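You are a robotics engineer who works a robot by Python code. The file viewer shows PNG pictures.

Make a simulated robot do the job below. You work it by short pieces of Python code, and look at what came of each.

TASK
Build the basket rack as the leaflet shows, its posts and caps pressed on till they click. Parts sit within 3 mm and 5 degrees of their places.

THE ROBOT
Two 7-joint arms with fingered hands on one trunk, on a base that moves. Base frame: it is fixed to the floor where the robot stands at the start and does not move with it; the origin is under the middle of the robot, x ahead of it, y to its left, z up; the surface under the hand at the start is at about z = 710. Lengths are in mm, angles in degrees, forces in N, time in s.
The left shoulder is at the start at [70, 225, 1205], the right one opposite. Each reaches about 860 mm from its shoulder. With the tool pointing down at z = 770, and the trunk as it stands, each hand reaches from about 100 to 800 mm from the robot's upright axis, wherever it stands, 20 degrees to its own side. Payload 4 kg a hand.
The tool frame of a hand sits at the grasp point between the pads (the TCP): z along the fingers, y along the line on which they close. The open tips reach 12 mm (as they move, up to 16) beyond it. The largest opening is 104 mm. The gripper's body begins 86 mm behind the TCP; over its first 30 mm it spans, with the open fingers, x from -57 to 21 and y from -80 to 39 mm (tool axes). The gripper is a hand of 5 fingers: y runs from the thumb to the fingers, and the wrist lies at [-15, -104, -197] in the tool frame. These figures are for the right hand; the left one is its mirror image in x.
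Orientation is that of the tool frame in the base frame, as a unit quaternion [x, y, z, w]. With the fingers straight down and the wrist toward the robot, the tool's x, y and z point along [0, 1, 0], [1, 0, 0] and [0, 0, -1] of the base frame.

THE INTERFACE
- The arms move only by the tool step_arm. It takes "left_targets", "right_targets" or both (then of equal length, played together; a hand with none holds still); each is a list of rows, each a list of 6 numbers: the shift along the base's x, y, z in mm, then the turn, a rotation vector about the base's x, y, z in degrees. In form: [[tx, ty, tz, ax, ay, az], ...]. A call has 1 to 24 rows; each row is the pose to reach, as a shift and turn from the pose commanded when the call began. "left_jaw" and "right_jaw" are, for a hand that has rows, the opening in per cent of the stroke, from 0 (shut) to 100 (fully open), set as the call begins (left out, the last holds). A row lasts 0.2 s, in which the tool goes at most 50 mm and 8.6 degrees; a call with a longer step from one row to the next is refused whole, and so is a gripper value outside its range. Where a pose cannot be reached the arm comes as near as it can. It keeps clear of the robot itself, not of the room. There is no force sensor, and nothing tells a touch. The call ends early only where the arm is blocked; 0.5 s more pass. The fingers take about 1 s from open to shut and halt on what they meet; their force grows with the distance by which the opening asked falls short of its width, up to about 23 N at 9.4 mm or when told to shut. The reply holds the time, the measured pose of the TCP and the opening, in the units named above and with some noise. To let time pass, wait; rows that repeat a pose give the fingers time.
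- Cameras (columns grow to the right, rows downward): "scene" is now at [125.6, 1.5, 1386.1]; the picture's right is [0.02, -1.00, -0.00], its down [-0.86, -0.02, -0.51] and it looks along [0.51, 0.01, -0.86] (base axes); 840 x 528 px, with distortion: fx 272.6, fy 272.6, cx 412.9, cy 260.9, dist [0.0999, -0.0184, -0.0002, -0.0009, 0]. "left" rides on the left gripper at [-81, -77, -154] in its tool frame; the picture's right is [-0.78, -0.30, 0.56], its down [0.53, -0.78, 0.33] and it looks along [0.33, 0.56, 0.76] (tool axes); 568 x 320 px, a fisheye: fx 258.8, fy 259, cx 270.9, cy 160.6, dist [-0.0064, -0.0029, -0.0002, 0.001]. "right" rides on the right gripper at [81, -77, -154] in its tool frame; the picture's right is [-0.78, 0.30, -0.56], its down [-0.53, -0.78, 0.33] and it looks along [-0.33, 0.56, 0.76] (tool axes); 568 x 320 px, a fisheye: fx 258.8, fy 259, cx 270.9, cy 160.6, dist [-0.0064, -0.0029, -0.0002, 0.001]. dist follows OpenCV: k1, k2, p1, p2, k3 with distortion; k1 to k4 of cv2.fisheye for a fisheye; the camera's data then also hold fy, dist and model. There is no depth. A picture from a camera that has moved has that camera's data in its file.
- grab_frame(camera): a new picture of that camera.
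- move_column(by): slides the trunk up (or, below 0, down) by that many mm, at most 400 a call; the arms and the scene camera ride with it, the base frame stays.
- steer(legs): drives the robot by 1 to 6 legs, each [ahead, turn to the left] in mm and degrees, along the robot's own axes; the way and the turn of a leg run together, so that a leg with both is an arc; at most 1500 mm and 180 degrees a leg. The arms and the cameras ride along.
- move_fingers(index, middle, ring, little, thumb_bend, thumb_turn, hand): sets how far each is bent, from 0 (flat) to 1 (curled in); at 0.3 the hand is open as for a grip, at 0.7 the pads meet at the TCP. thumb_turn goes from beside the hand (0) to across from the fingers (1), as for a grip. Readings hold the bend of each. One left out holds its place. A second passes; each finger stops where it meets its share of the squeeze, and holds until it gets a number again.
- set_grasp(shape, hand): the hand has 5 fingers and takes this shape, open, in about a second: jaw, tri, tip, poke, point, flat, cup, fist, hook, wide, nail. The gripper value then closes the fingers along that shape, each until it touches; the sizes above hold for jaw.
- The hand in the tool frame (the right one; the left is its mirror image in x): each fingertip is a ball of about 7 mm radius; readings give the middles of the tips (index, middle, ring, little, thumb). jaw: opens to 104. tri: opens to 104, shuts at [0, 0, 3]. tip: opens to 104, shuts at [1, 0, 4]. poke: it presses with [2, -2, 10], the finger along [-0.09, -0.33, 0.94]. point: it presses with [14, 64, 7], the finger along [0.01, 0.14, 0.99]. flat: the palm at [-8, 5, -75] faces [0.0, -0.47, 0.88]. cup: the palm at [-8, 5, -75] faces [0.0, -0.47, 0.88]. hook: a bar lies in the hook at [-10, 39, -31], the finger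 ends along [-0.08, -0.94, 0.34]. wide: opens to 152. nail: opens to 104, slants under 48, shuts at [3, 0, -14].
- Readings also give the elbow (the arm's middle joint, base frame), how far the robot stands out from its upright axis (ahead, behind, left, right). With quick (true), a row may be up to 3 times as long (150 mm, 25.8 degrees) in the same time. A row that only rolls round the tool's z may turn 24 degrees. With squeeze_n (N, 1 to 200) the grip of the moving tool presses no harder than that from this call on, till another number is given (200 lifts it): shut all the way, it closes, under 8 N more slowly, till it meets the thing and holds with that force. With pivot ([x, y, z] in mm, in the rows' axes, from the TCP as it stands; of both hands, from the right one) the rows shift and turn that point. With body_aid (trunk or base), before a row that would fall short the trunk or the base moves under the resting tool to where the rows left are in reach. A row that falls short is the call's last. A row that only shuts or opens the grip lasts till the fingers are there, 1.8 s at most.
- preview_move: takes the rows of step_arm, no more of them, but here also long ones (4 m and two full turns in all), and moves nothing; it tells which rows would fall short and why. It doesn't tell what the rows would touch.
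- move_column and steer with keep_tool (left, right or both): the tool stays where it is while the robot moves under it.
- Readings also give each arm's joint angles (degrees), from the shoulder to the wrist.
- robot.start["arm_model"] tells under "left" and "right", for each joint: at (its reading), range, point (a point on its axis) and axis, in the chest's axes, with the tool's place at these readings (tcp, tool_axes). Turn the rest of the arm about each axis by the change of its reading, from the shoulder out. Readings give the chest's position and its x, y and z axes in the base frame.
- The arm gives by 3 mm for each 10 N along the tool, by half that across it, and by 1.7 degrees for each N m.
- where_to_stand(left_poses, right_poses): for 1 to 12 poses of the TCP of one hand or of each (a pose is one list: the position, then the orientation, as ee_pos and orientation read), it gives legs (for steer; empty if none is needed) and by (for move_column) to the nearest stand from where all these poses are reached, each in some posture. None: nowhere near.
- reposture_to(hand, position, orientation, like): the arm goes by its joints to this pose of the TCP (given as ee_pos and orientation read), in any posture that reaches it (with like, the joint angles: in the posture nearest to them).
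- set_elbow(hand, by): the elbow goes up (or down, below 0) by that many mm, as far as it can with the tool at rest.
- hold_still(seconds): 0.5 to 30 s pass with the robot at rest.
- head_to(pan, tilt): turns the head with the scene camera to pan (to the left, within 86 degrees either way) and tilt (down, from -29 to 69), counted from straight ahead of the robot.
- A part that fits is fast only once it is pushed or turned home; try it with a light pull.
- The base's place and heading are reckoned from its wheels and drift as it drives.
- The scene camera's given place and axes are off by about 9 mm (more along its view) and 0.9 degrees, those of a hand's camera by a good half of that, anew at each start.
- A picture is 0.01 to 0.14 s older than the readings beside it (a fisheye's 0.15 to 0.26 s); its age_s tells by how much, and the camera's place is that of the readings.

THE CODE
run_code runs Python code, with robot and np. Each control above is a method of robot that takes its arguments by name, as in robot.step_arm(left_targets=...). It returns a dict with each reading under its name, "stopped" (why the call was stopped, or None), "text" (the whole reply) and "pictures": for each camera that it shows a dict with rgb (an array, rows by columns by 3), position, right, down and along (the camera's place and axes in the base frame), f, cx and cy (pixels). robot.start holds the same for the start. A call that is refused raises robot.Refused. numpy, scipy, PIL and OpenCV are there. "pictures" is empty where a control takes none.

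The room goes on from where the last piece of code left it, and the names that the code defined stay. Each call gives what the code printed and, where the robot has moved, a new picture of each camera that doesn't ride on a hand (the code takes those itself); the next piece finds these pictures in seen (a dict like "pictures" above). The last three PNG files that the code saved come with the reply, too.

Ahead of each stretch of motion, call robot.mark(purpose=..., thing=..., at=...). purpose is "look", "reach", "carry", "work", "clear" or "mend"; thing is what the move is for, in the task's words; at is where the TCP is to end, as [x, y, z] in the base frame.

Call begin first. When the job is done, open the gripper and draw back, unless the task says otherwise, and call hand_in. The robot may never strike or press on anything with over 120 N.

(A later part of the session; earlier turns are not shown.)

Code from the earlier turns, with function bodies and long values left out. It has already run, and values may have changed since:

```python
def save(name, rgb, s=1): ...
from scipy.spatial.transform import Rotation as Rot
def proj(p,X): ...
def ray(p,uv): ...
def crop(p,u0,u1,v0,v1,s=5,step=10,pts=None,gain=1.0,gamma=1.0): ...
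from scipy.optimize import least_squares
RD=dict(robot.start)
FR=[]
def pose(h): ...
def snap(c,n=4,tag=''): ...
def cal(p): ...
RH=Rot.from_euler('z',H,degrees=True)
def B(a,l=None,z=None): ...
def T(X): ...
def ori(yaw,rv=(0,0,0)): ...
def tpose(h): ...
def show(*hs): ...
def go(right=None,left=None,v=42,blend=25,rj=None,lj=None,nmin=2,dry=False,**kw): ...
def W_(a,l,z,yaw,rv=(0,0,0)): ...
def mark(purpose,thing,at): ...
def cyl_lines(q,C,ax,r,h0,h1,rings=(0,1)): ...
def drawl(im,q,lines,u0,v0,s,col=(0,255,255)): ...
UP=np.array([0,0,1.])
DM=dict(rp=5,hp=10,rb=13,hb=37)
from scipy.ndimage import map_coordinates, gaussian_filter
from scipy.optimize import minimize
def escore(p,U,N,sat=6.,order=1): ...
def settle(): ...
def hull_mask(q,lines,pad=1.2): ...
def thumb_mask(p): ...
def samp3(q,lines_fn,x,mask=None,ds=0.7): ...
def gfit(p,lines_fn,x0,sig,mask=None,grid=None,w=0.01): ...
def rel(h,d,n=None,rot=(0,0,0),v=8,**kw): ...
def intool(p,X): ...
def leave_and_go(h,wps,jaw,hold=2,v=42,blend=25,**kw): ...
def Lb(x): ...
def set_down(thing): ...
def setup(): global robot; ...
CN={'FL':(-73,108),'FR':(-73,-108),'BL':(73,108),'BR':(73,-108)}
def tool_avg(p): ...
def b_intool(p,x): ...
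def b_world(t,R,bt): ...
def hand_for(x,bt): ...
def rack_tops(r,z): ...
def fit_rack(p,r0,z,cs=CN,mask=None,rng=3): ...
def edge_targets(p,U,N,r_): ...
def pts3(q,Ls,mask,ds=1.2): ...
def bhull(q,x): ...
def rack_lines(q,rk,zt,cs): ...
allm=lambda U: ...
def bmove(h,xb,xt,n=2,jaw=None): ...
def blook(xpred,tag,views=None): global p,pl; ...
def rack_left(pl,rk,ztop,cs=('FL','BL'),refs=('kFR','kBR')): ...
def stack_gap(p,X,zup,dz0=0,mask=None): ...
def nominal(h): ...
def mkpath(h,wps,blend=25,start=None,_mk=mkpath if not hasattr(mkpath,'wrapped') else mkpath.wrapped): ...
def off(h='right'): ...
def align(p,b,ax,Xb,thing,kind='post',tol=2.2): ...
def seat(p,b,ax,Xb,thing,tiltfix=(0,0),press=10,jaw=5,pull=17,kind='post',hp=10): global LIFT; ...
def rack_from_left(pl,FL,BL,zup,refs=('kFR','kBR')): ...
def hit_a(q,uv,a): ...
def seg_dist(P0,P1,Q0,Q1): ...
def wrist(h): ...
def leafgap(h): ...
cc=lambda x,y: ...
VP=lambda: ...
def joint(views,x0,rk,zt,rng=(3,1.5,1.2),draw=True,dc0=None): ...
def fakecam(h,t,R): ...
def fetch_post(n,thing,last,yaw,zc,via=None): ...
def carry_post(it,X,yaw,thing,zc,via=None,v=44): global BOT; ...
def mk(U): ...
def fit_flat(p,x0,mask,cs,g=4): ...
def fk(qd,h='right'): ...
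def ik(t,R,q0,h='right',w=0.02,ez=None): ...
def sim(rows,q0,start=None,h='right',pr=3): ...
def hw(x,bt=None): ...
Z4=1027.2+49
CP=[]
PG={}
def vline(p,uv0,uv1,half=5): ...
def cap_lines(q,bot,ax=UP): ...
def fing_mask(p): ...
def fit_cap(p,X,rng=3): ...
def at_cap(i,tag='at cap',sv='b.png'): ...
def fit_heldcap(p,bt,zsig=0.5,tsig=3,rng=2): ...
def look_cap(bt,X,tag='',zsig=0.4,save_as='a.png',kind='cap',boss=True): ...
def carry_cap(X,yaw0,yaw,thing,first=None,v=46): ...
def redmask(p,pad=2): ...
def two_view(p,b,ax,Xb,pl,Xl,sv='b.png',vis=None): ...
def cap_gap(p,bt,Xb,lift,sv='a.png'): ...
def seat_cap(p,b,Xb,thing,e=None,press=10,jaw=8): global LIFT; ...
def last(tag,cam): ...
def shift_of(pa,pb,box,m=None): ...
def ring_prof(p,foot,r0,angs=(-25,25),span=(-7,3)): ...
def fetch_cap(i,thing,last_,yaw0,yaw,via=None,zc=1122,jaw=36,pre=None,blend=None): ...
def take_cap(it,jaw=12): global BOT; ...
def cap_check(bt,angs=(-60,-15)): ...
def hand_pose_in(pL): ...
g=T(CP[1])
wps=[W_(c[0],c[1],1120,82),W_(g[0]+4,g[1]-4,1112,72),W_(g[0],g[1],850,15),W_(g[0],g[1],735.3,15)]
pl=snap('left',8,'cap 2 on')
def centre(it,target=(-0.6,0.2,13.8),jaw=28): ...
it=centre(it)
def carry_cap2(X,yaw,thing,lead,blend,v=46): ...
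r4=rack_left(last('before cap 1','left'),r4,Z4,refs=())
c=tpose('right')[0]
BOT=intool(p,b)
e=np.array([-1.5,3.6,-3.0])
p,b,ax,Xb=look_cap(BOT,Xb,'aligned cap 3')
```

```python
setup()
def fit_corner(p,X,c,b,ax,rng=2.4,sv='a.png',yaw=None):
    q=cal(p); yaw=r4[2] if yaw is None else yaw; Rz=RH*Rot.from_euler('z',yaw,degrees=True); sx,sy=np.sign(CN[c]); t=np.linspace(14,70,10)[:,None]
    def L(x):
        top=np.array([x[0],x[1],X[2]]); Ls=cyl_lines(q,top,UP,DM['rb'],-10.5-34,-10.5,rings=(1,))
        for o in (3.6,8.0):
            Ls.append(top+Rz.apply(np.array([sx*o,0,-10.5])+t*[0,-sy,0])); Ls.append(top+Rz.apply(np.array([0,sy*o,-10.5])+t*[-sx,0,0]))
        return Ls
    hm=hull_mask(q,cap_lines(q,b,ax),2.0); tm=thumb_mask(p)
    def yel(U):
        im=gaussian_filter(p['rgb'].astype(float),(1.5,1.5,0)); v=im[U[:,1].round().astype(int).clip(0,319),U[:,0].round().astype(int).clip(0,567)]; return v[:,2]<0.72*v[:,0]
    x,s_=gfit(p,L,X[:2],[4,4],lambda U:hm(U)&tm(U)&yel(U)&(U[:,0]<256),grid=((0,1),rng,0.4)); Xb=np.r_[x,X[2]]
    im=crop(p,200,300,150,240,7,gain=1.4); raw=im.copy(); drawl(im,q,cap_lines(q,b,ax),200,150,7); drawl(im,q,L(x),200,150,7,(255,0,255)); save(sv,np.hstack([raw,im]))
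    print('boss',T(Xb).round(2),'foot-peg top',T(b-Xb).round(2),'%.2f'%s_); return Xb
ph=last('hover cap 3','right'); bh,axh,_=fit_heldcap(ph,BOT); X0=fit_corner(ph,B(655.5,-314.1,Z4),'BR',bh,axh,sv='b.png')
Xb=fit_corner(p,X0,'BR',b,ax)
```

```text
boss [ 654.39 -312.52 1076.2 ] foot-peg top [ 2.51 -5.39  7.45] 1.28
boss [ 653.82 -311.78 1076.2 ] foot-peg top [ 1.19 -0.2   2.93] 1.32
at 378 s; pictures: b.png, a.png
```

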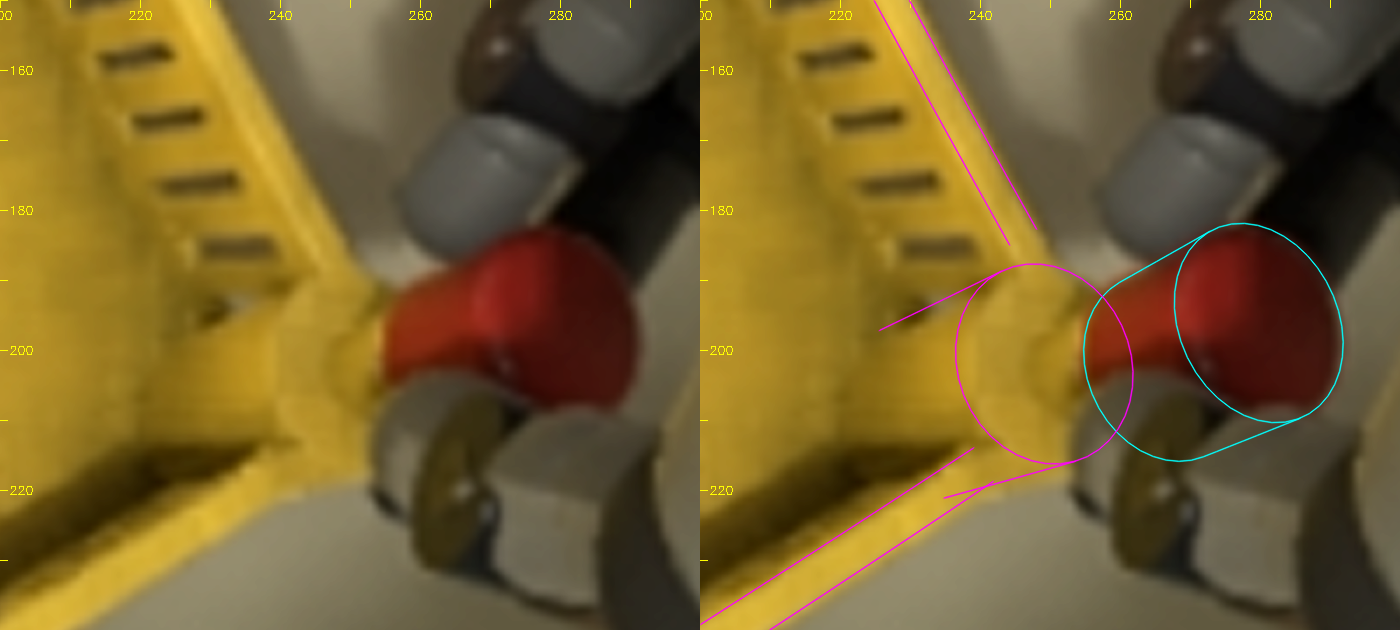

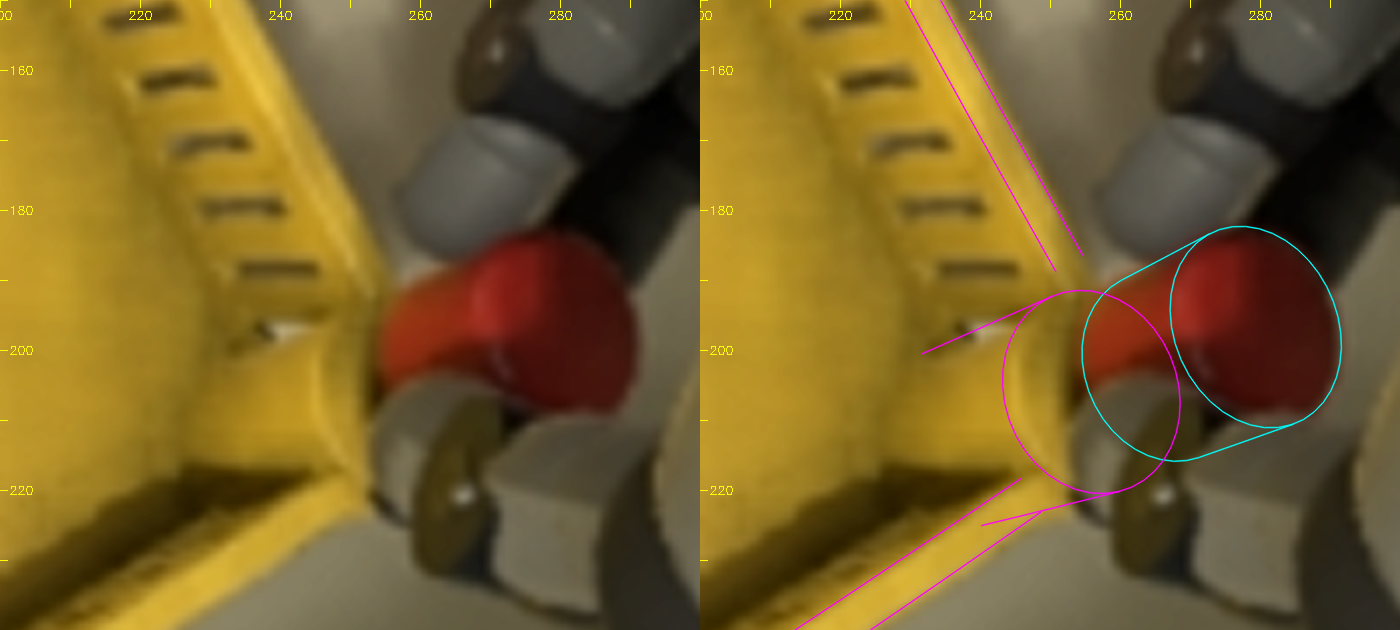

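```python
setup()
BOT=intool(p,b)
seat_cap(p,b,Xb,'cap 3',e=[-0.2,-0.9,-2.6],press=11); show('right'); cap_check(BOT,angs=(-40,0)); print(RD['right_fingertips'])
```

```text
lowered: above seat by 2.4 off [-0.6  1.9  1.6]
pressed: above seat by -1.3 w 14.9 off [0.5 2.1 8.9]
lift 4.1 off [-0.8  1.1 -1.9]
cap foot [ 654.9 -311.7 1068.7] in tool [-6.17  1.23 13.9 ] tilt [2.6 3.3] 1.14 | boss top [ 655.  -311.7 1070.7] gap -1.93 0.74
right [ 649.7 -309.  1083.1] 38.07 [-0.07 -0.09] w 12.8 elbow [ 360. -567. 1156.] q [26.8, 25.0, -33.9, 111.6, 36.4, -80.0, 4.0] t 381.9
pulled vs pressed: cap [-1.35 -1.09] rim+boss [-0.71 -1.05]
pressed [-7.61  1.83 13.48]
[[  8.6   9.1   9.6  10.1  10.6  11.1  11.6  12.1  12.6  13.1  13.6  14.1  14.6  15.1  15.6  16.1  16.6]
 [ 74.   75.   75.   74.   74.   78.   86.   95.  105.  112.  116.  116.  115.  114.  113.  112.  112. ]
 [ 31.   33.   34.   36.   40.   47.   59.   71.   81.   88.   92.   92.   90.   89.   88.   88.   88. ]]
pulled [-6.17  1.23 13.9 ]
[[  8.6   9.1   9.6  10.1  10.6  11.1  11.6  12.1  12.6  13.1  13.6  14.1  14.6  15.1  15.6  16.1  16.6]
 [ 79.   79.   82.   86.   91.   97.  105.  113.  119.  121.  121.  122.  123.  124.  123.  123.  122. ]
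 [ 35.   37.   43.   51.   60.   70.   80.   89.   95.   96.   95.   96.   96.   97.   97.   97.   96. ]]
[[7.4, 8.8, 2.2], [-8.4, 14.1, 3.5], [-25.0, -5.7, -66.8], [-36.6, -6.0, -70.8], [0.3, -14.1, 3.5]]
at 382 s; pictures: scene, a.png, b.png
```

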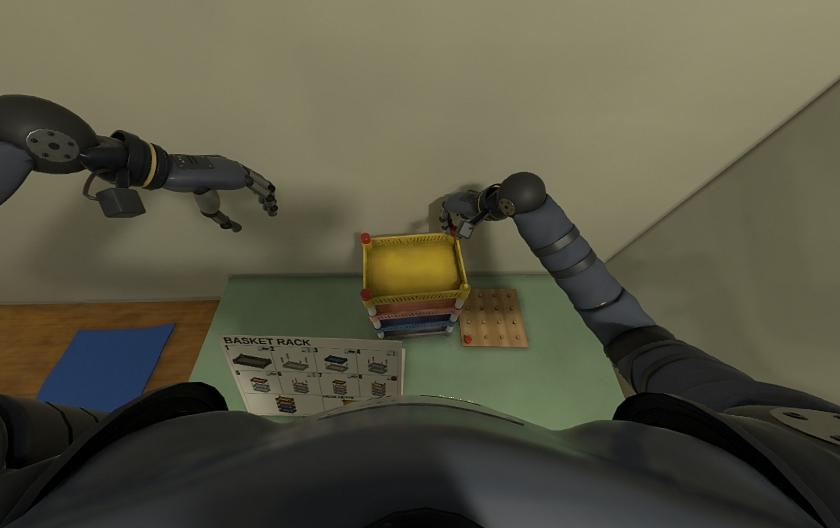

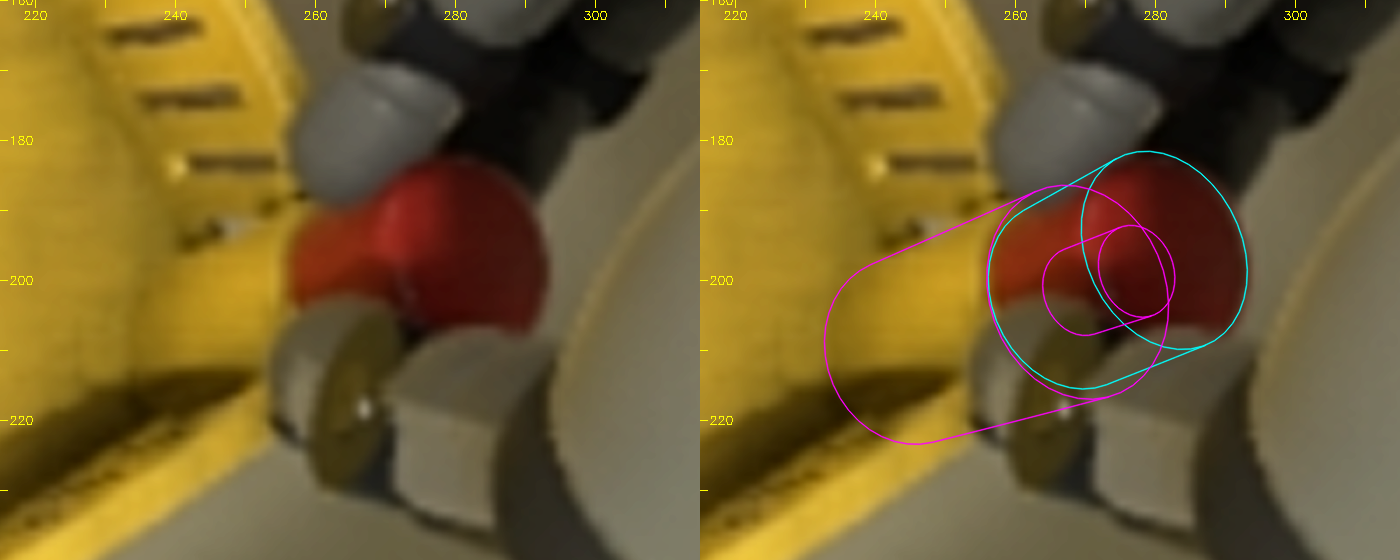

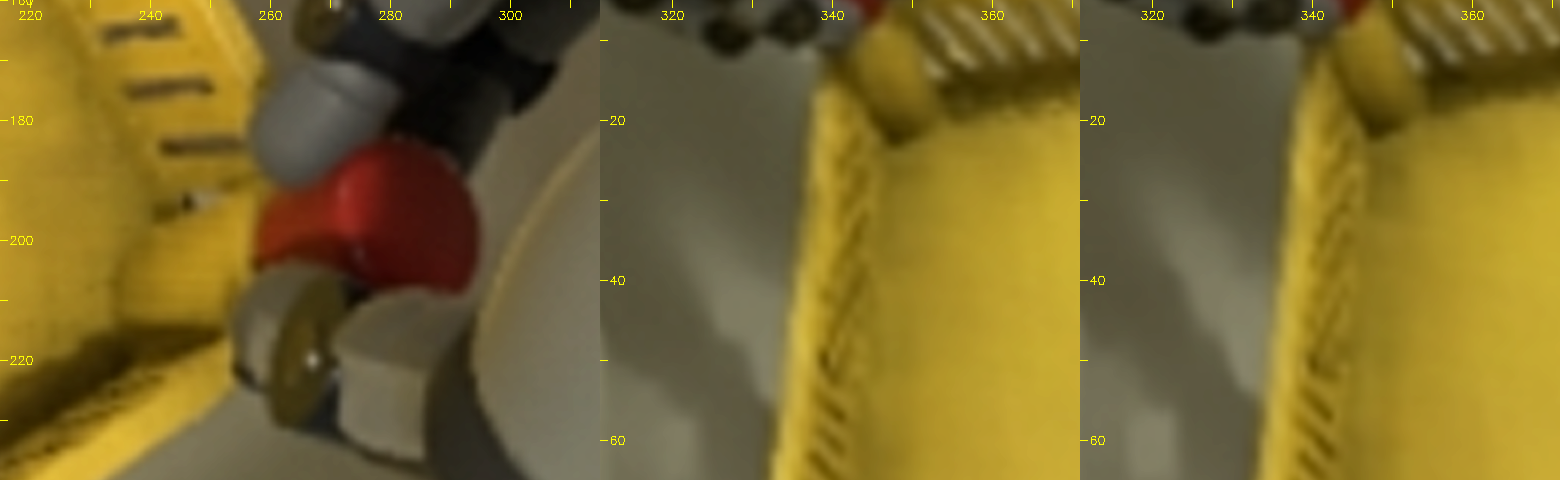

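```python
setup()
def reg3d(pa,pb,Xa,c,box,excl):
    """pixels of pa on the basket's inside near corner c get 3D places; returns the boss top as seen in pb"""
    qa,qb=cal(pa),cal(pb); Rz=RH*Rot.from_euler('z',r4[2],degrees=True); sx,sy=np.sign(CN[c]); O=Xa-[0,0,10.5]
    u0,u1,v0,v1=box; V,U=np.mgrid[v0:v1,u0:u1]; UV=np.c_[U.ravel(),V.ravel()].astype(float); UV=UV[excl(UV)]
    o=Rz.inv().apply(qa['position']-O); d=Rz.inv().apply(ray(qa,UV)); ts=[]
    ttop=(0-o[2])/d[:,2]; Pt=o+d*ttop[:,None]; onrim=(Pt[:,0]*sx>3.6)|(Pt[:,1]*sy>3.6)|(np.hypot(Pt[:,0],Pt[:,1])<11.9); keep=(Pt[:,0]*sx<9)&(Pt[:,1]*sy<9)
    for k,val in ((0,sx*3.6),(1,sy*3.6),(2,-35)):
        t=(val-o[k])/d[:,k]; ts.append(np.where(t>ttop,t,1e9))
    A_=d[:,0]**2+d[:,1]**2; B_=o[0]*d[:,0]+o[1]*d[:,1]; C_=o[0]**2+o[1]**2-11.9**2; D_=B_**2-A_*C_; t=(-B_-np.sqrt(np.maximum(D_,0)))/A_; ts.append(np.where((D_>0)&(t>ttop),t,1e9))
    t=np.where(onrim,ttop,np.min(ts,0)); P=(O+Rz.apply(o+d*t[:,None]))[keep]; UV=UV[keep]
    def band(p): g=np.log(p['rgb'][...,:2].astype(float).mean(2)+5); return gaussian_filter(g,0.8)-gaussian_filter(g,3)
    a=map_coordinates(band(pa),[UV[:,1],UV[:,0]],order=1); Gb=band(pb)
    def f(s):
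        W=proj(qb,P+s); return np.r_[(map_coordinates(Gb,[W[:,1],W[:,0]],order=3)-a)*excl(W),s*0.003]
    best=min([least_squares(f,np.array([0,0,z],float)+B(x_,y_,0),loss='soft_l1',f_scale=0.02,diff_step=None,x_scale=1,max_nfev=30) for z in (0,3) for x_,y_ in((0,0),(1.5,1.5),(-1.5,-1.5))],key=lambda s:s.cost)
    return Xa+best.x,best.cost
def gap_from(pb,Xp,bt):
    q=cal(pb); b_,ax_,_=fit_heldcap(pb,bt,zsig=1.0,tsig=1.5); top=Xp-[0,0,10.5]
    d=proj(q,b_)-proj(q,top); e=proj(q,top+[0,0,1])-proj(q,top); d=d.ravel(); e=e.ravel(); return round(d@e/(e@e),2),round((d[0]*e[1]-d[1]*e[0])/np.linalg.norm(e),2)
ex=lambda U:(U[:,0]<249)|((U[:,1]<168)&(U[:,0]<258))
def ring_fit(p,X,b,ax):
    q=cal(p); hm=hull_mask(q,cap_lines(q,b,ax),2); tm=thumb_mask(p)
    x,s_=gfit(p,lambda x:[cyl_lines(q,np.r_[x,X[2]],UP,DM['rb'],-11,-10.5,rings=(1,))[2]],X[:2],[2,2],lambda U:hm(U)&tm(U),grid=((0,1),1.2,0.3)); return np.r_[x,X[2]]
pulls=[f for f in FR if f['tag']=='pull cap' and f['cam']=='right']; prs=[f for f in FR if f['tag']=='cap pressed' and f['cam']=='right']
for nm,hv_,X0_,c,bt,k in (('cap1',last('hover cap 1','right'),B(638.3,-97.9,Z4),'BL',np.array([-2,1,13.8]),0),('cap3',last('hover cap 3','right'),B(656,-314.3,Z4),'BR',np.array([-6,1,14.]),2)):
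    bh,axh,_=fit_heldcap(hv_,bt); Xa=ring_fit(hv_,X0_,bh,axh); print(nm,'ring',T(Xa).round(2))
    for pb in (prs[k],pulls[k]):
        Xp,cost=reg3d(hv_,pb,Xa,c,(190,260,150,250),ex); print('   ',pb['tag'],T(Xp).round(1),'cost %.2f'%cost,'gap mm, side px',gap_from(pb,Xp,bt))
save('a.png',np.hstack([crop(prs[2],225,285,180,225,12,gain=1.4),crop(pulls[2],225,285,180,225,12,gain=1.4)]))
```

```text
cap1 ring [ 637.87  -98.1  1076.2 ]
    cap pressed [ 635.8  -98.6 1076.4] cost 0.36 gap mm, side px (np.float64(4.58), np.float64(0.34))
    pull cap [ 636.5  -98.8 1078.7] cost 0.35 gap mm, side px (np.float64(4.2), np.float64(-0.19))
cap3 ring [ 654.89 -314.03 1076.2 ]
    cap pressed [ 655.  -313.5 1075.2] cost 1.23 gap mm, side px (np.float64(2.34), np.float64(0.78))
    pull cap [ 655.5 -311.7 1077.2] cost 1.14 gap mm, side px (np.float64(1.45), np.float64(0.36))
at 382 s; pictures: a.png
```

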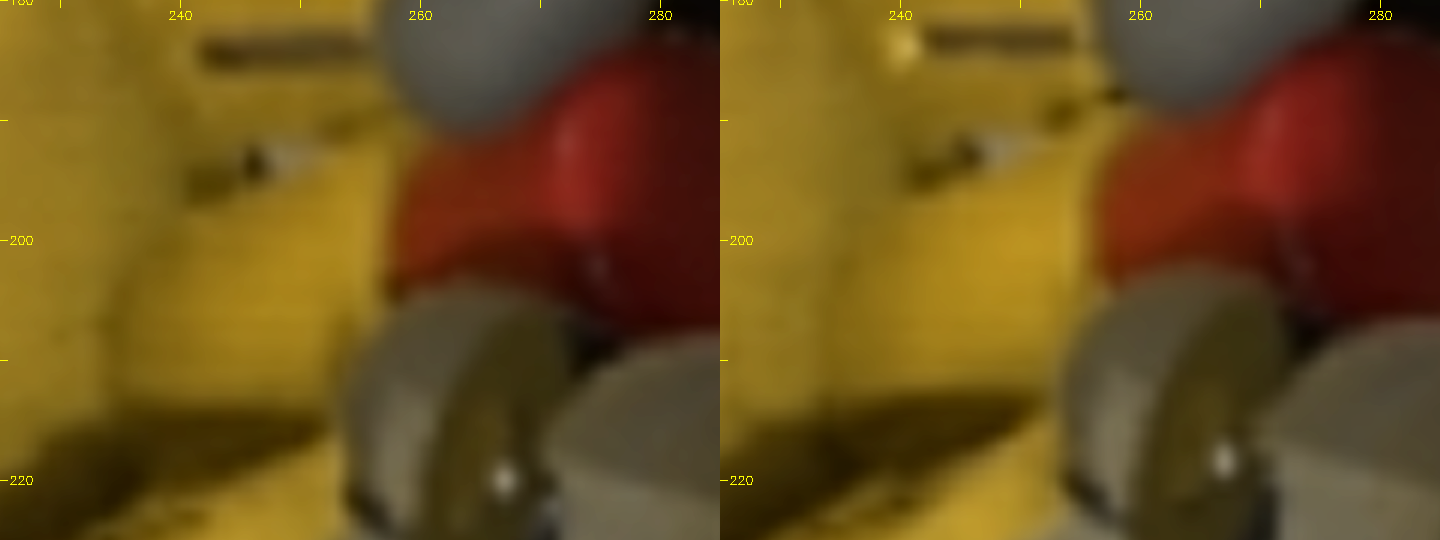

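```python
setup()
def cap_on(p,X,mask=None,w=26,s=10,inner=False,g0=(0,2)):
    q=cal(p); m=mask or allm
    LA=lambda x:cap_lines(q,np.r_[x[:2],X[2]-10.5+x[2]])[:2]+[cap_lines(q,np.r_[x[:2],X[2]-10.5+x[2]])[3]]+[far_arc(q,np.r_[x[:2],X[2]-10.5+x[2]+DM['hc']],DM['rc'])]
    LB=lambda x:cyl_lines(q,np.r_[x[:2],X[2]-10.5],UP,DM['rb'],-38.5,-3,rings=(0,))
    x0=np.r_[X[:2],0]; A=samp3(q,LA,x0,m); Bb=samp3(q,LB,x0,m); cost=lambda x:-escore(p,*A(x),order=3)-escore(p,*Bb(x),order=3)
    st=min([x0+[a,b,c] for a in np.arange(-4,4.1,1) for b in np.arange(-4,4.1,1) for c in g0],key=cost)
    s_=minimize(cost,st,method='Nelder-Mead',options=dict(initial_simplex=np.vstack([st,st+0.5*np.eye(3)]),xatol=0.02,fatol=1e-4)); x=s_.x
    u,v=proj(q,np.r_[x[:2],X[2]-20]).ravel().round().astype(int); im=crop(p,u-w,u+w,v-w,v+w,s,gain=1.3); raw=im.copy(); drawl(im,q,LA(x)+LB(x),u-w,v-w,s)
    print(T(np.r_[x[:2],0])[:2].round(1),'gap %.2f'%x[2],'%.2f'%-s_.fun); return x,np.vstack([raw,im])
def far_arc(q,C,r):
    d=q['position']-C; a0=np.arctan2(d[1],d[0]); th=a0+np.pi+np.linspace(-1.4,1.4,20); return C+r*np.c_[np.cos(th),np.sin(th),0*th]
pl=last('cap 2 on','left'); tp=rack_tops(r4,Z4)
ims=[cap_on(pl,tp[c])[1] for c in ('FL','BL')]
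pl2=snap('left',16,'cap 3 pulled'); ims+=[cap_on(pl2,tp[c])[1] for c in ('FL','BL')]
save('a.png',np.hstack(ims))
```

```text
[ 492.5 -110. ] gap -1.14 2.47
[641.4 -99.5] gap -0.95 2.71
[ 493.  -112.2] gap -3.17 2.48
[ 640.6 -100.2] gap -0.69 2.65
at 382 s; pictures: none, as the robot has not moved
```

```python
setup()
ims=[]
for tag in ('at cap 2','at cap 1'):
    pp=last(tag,'right'); q=cal(pp)
    for i in (0,1):
        X,s_=fit_cap(pp,CP[i],rng=4); print(tag,i,T(X).round(1),'%.2f'%s_)
    for n in ('g0','p00','p01'):
        c=np.r_[PG[n][:2],720]; x,s_=gfit(pp,lambda x:cyl_lines(q,np.r_[x,720],UP,4.2,0,10),c[:2],[4,4],thumb_mask(pp),grid=((0,1),4,0.7)); print('   ',n,T(np.r_[x,0]).round(1),T(c).round(1),'%.2f'%s_)
    im=crop(pp,170,330,100,240,5,gain=1.8); drawl(im,q,cap_lines(q,CP[0])+cap_lines(q,CP[1])+sum([cyl_lines(q,np.r_[PG[n][:2],720],UP,4.2,0,10) for n in ('g0','g1','p00','p01')],[]),170,100,5); ims.append(im)
save('a.png',np.hstack(ims))
```

```text
at cap 2 0 [ 480.9 -387.2  720. ] 1.47
at cap 2 1 [ 498.6 -429.9  720. ] 0.57
    g0 [ 490.7 -394.2    0. ] [ 493.2 -399.   720. ] 0.84
    p00 [ 538.5 -398.8    0. ] [ 540.5 -400.1  720. ] 1.22
    p01 [ 539.8 -448.9    0. ] [ 539.8 -448.9  720. ] nan
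at cap 1 0 [ 479.5 -385.9  720. ] 0.78
at cap 1 1 [ 502.2 -424.6  720. ] 0.84
    g0 [ 489.8 -396.4    0. ] [ 493.2 -399.   720. ] 0.43
    p00 [ 537.5 -396.4    0. ] [ 540.5 -400.1  720. ] 0.72
    p01 [ 536.3 -446.9    0. ] [ 539.8 -448.9  720. ] 0.98
at 382 s; pictures: a.png
```

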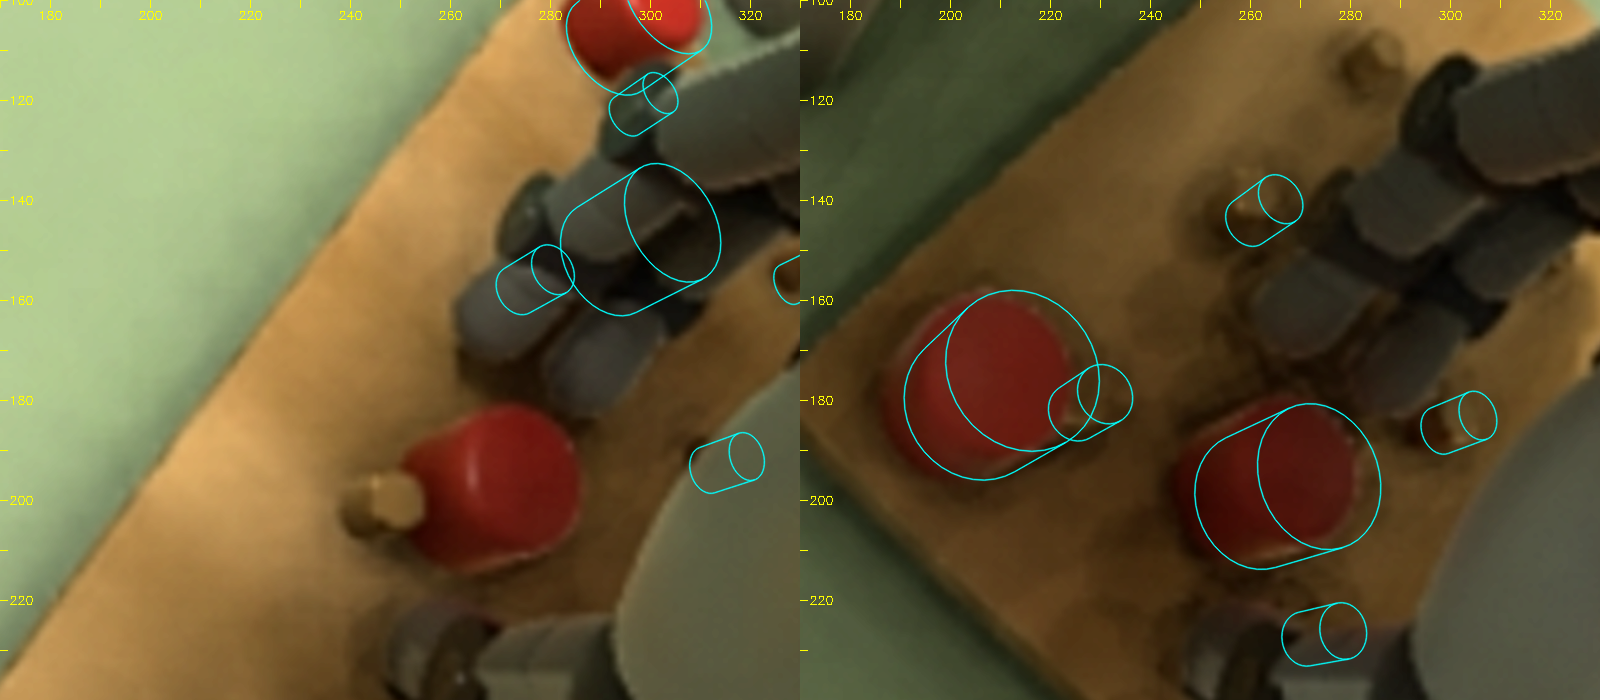

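```python
setup()
CP[0]=B(480.2,-386.4,720); g=T(CP[0])
c=tpose('right')[0]
wps=[W_(c[0]-2,c[1],1118,38),W_(565,-440,1108,38),W_(476,-422,825,30),W_(g[0],g[1],768,30),W_(g[0],g[1],734.6,30)]
rows=go(right=wps,blend=[14,60,35,14],v=44,dry=True)['right']; sim(rows,RD['right_joint angles'],pr=3)
set_down('cap 3'); mark('reach','cap 4',[g[0],g[1],735])
leave_and_go('right',wps,35,v=44,blend=[14,60,35,14])
p,X,it=at_cap(0); print(off())
```

```text
16 rows: every row is in reach
right fingertips at the last pose, as now bent (base frame): [[589.0, -160.0, 732.0], [606.0, -166.0, 730.0], [607.0, -191.0, 800.0], [615.0, -200.0, 804.0], [581.0, -183.0, 731.0]]
0 [ 649. -309. 1094.] q [ 28.  25. -34. 113.  37. -82.   5.] err 0.0 elbow [ 363. -567. 1158.]
3 [ 602. -379. 1111.] q [ 19.  37. -24. 124.  46. -82.   3.] err 0.0 elbow [ 310. -628. 1171.]
6 [ 542. -434. 1036.] q [ -5.  45. -14. 127.  45. -65.  -3.] err 0.0 elbow [ 202. -663. 1183.]
9 [ 505. -427.  917.] q [-17.  38. -18. 115.  32. -48.  -7.] err 0.0 elbow [ 148. -628. 1161.]
12 [ 477. -405.  798.] q [-18.  28. -24.  95.  26. -31. -12.] err 0.0 elbow [ 135. -575. 1131.]
15 [ 479. -385.  733.] q [-12.  22. -29.  78.  26. -21. -16.] err 0.0 elbow [ 164. -545. 1113.]
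right [ 481.4 -384.9  733.7] 29.94 [-0.17  0.15] w 36.8 elbow [ 168. -548. 1115.] q [-10.7, 22.8, -30.5, 77.8, 25.8, -21.0, -13.3] t 388.0
0 [ 480.3 -383.9  720. ] pred [ 480.2 -386.4  720. ] foot in tool [ 1.15 -1.21 14.98] score 0.89
[ 1.23765678  1.46023079 -0.89979012]
at 388 s; pictures: scene, b.png
```

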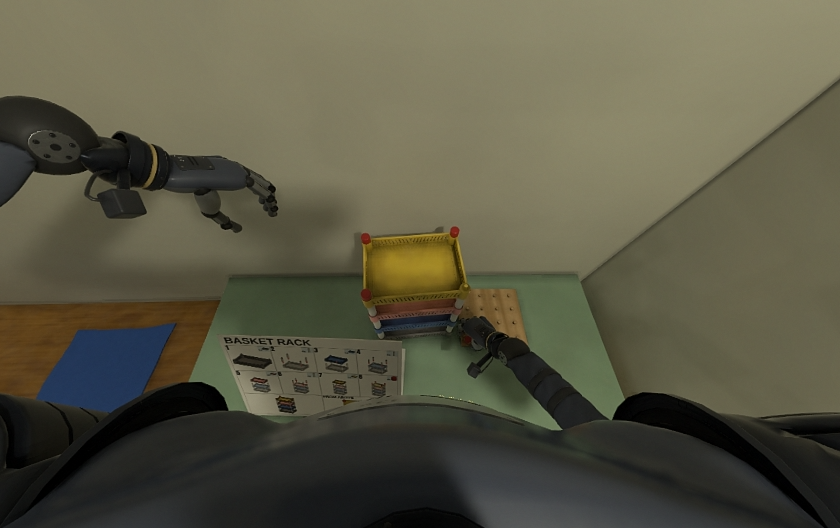

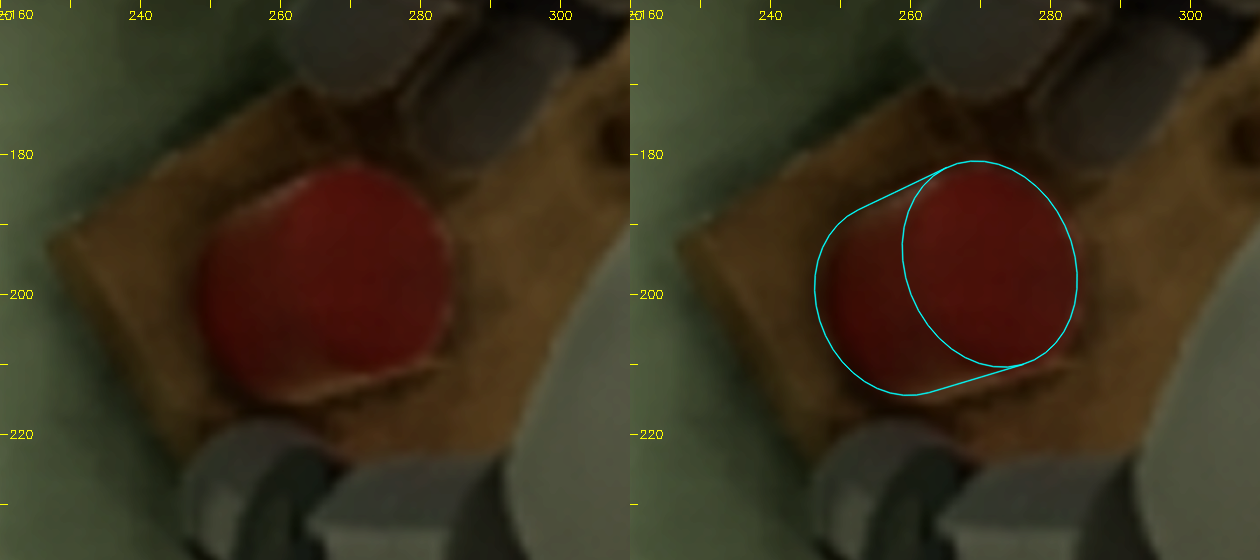

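```python
setup()
take_cap(it+[-0.5,0.4,-0.5]); c=tpose('right')[0]
lead=[W_(c[0],c[1],768,30),W_(478,-424,830,32),W_(508,-425,1128,65)]
p,b,ax,Xb=carry_cap2(rack_tops(r4,Z4)['FR']+B(-2,1.5,0),65,'cap 4',lead,[14,35,58]); print(off(),RD['right_fingertips'])
pf=last('hover cap 4','right'); save('b.png',crop(pf,150,450,0,300,3,gain=1.3))
```

```text
right [ 481.3 -385.1  733.7] 29.94 [-0.25  0.07] w 17.5 elbow [ 168. -548. 1115.] q [-10.7, 22.8, -30.5, 77.8, 25.8, -21.0, -13.3] t 389.1
cap gripped foot [ 484.44 -382.8   720.42] in tool [ 0.11  3.   14.53] tilt [-0.5  0.5] 0.86
right [ 508.1 -327.3 1097.8] 64.75 [0.26 0.01] w 16.4 elbow [ 296. -658. 1190.] q [17.9, 44.5, -35.1, 133.1, 56.9, -74.9, -9.6] t 392.9
hover cap 4 foot [ 508.72 -326.22 1082.6 ] in tool [-0.25  0.65 14.62] tilt [-0.9  1.8] 0.99
  boss [ 510.59 -323.37 1076.2 ] foot-peg top [-1.87 -2.85  6.4 ] 1.00
[-0.53198113  0.25575677  0.06620988] [[8.6, 14.8, 4.4], [-8.6, 15.2, 4.3], [-25.4, -3.3, -66.1], [-36.6, -5.9, -69.8], [0.1, -14.7, 2.9]]
at 393 s; pictures: scene, c.png, a.png, b.png
```

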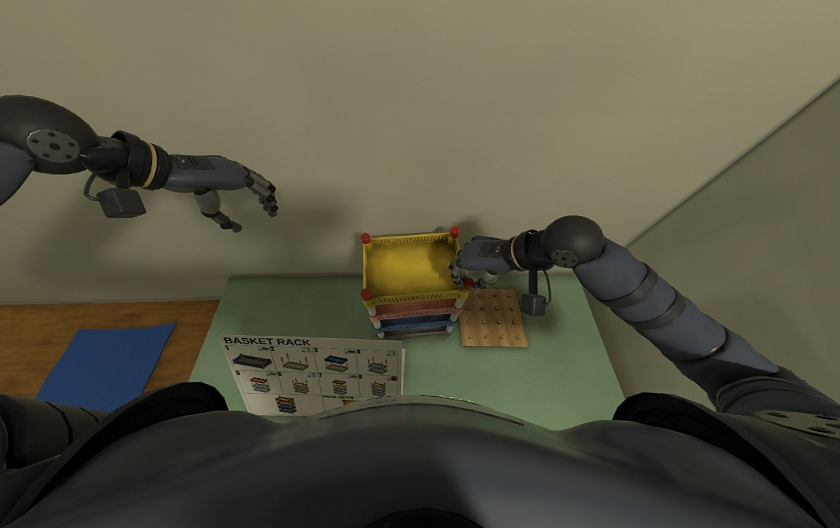

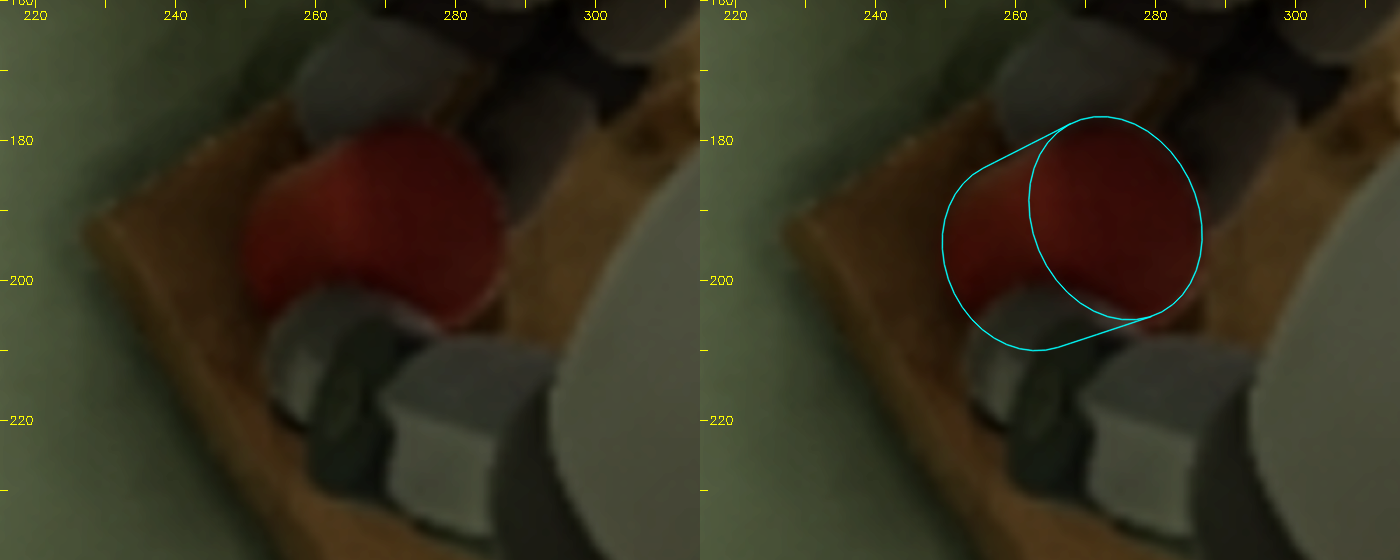

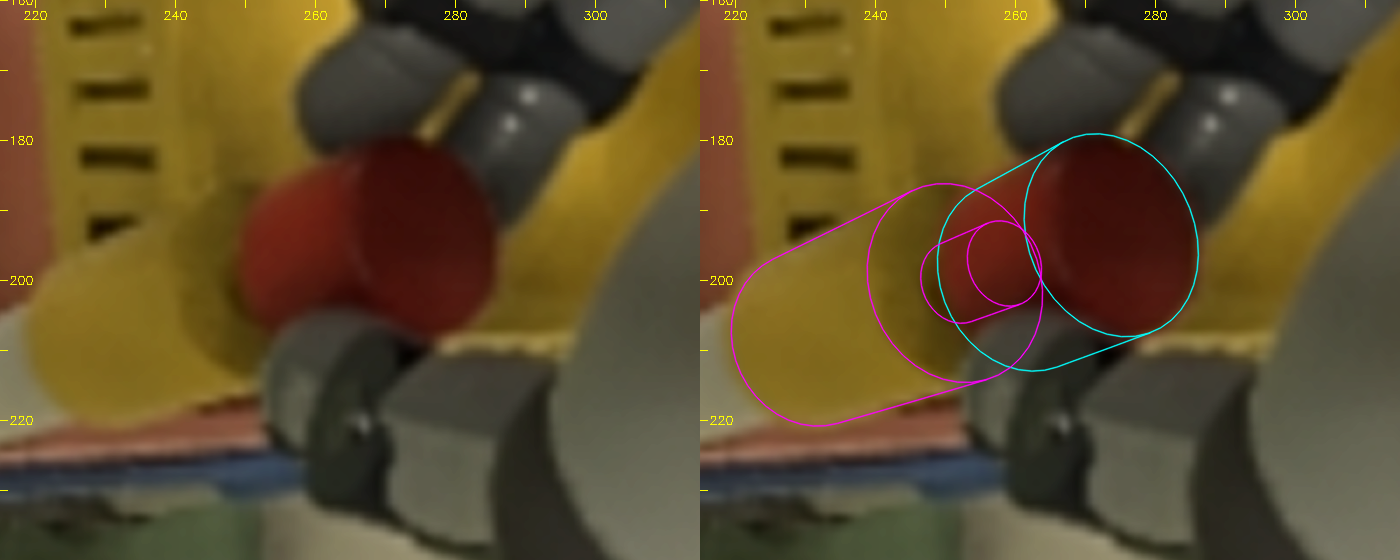

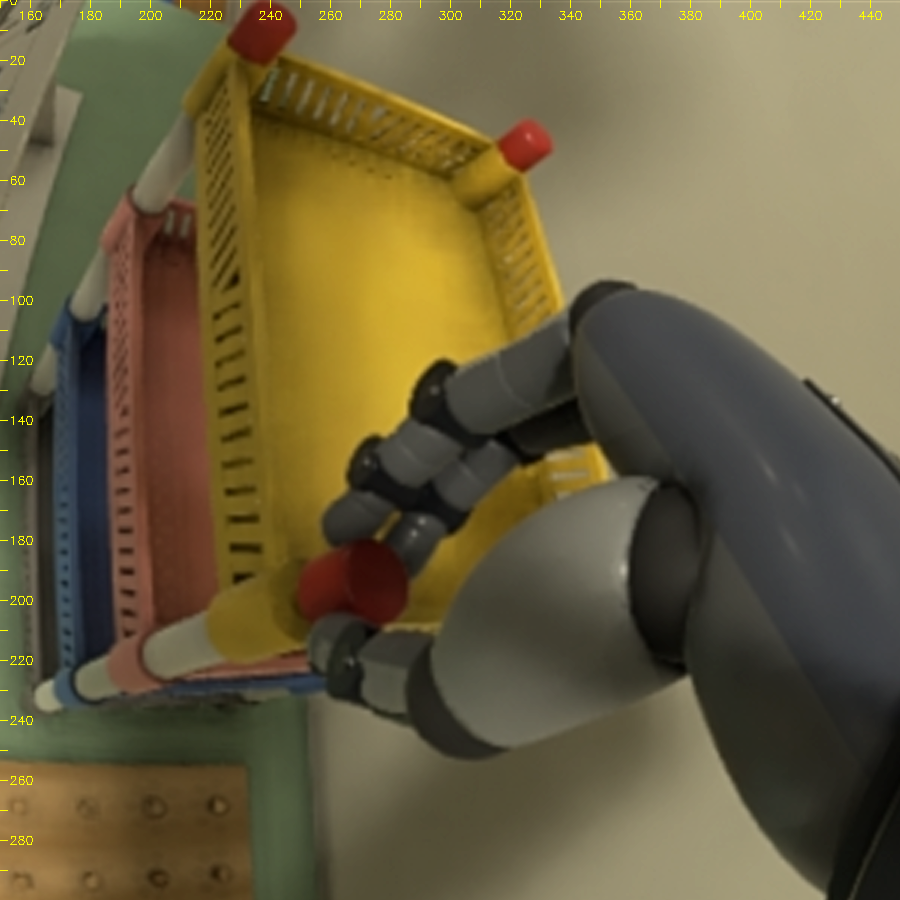

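```python
setup()
BOT=intool(p,b)
e=np.array([1.3,2.6,-2.0]); e[:2]+=0.6*off()[:2]; mark('carry','cap 4',tpose('right')[0]+e)
rel('right',e,n=2); settle(); show('right')
p,b,ax,Xb=look_cap(BOT,Xb,'aligned cap 4'); print(off())
```

```text
right [ 508.2 -323.1 1094.5] 64.75 [0.26 0.01] w 16.4 elbow [ 293. -654. 1192.] q [17.8, 44.0, -35.7, 132.8, 56.1, -74.8, -9.5] t 394.0
aligned cap 4 foot [ 507.82 -323.18 1079.99] in tool [-0.24  0.59 14.7 ] tilt [-0.4  2.2] 0.95
  boss [ 509.63 -323.08 1076.2 ] foot-peg top [-1.8  -0.1   3.79] 0.99
[-1.40565381  1.6794706  -1.23379012]
at 394 s; pictures: scene, a.png
```

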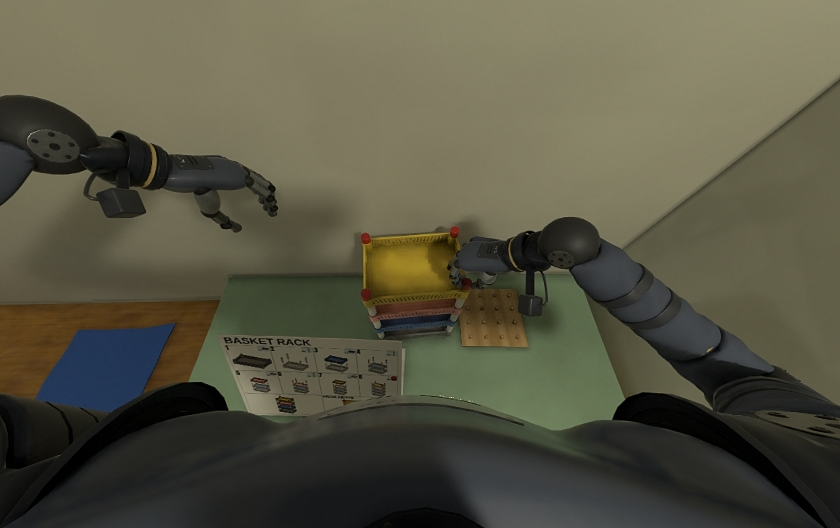

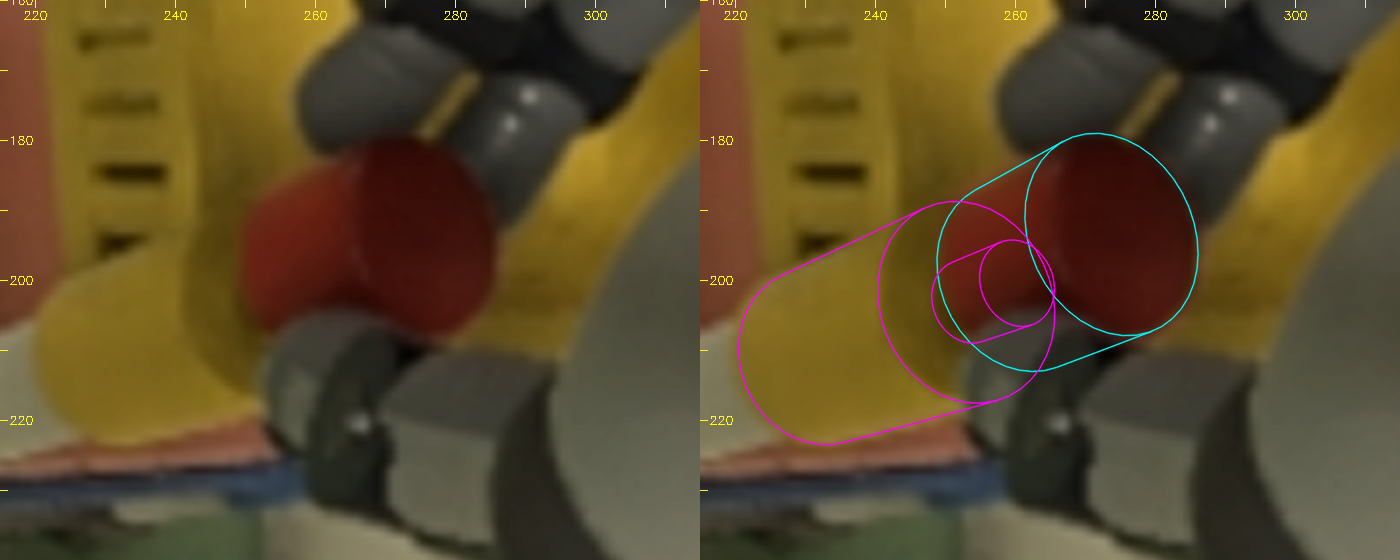

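```python
setup()
BOT=intool(p,b)
seat_cap(p,b,Xb,'cap 4',e=[1.6,-0.2,-3.4],press=11); show('right'); cap_check(BOT,angs=(-40,0))
pa,pb=last('cap pressed','right'),last('pull cap','right')
save('b.png',np.hstack([crop(pa,215,295,175,235,9,gain=1.5),crop(pb,215,295,175,235,9,gain=1.5)]))
```

```text
lowered: above seat by 2.4 off [-1.   0.9  1.2]
pressed: above seat by -1.8 w 16.0 off [-0.6  0.7  8. ]
lift 6.3 off [0.1 1.8 0.3]
cap foot [ 512.  -321.4 1071.7] in tool [-0.2   1.68 13.53] tilt [-0.7 -1.4] 1.17 | boss top [ 512.3 -322.5 1072.2] gap -0.53 1.22
right [ 510.5 -322.2 1085.3] 64.64 [0.26 0.01] w 15.8 elbow [ 289. -652. 1183.] q [16.6, 43.0, -35.7, 131.5, 54.9, -74.1, -10.9] t 398.4
pulled vs pressed: cap [-1.06 -0.45] rim+boss [-0.07 -0.37]
pressed [-1.1   1.2  13.41]
[[ 8.6  9.1  9.6 10.1 10.6 11.1 11.6 12.1 12.6 13.1 13.6 14.1 14.6 15.1 15.6 16.1 16.6]
 [58.  55.  51.  49.  54.  64.  76.  82.  83.  83.  83.  83.  82.  82.  82.  82.  81. ]
 [22.  23.  23.  26.  34.  48.  61.  67.  67.  67.  67.  67.  67.  67.  67.  66.  65. ]]
pulled [-0.2   1.68 13.53]
[[ 8.6  9.1  9.6 10.1 10.6 11.1 11.6 12.1 12.6 13.1 13.6 14.1 14.6 15.1 15.6 16.1 16.6]
 [61.  58.  56.  54.  57.  68.  81.  88.  89.  90.  90.  91.  91.  90.  89.  87.  85. ]
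 [23.  25.  27.  31.  38.  50.  64.  71.  72.  73.  73.  73.  74.  73.  72.  71.  69. ]]
at 398 s; pictures: scene, a.png, b.png
```

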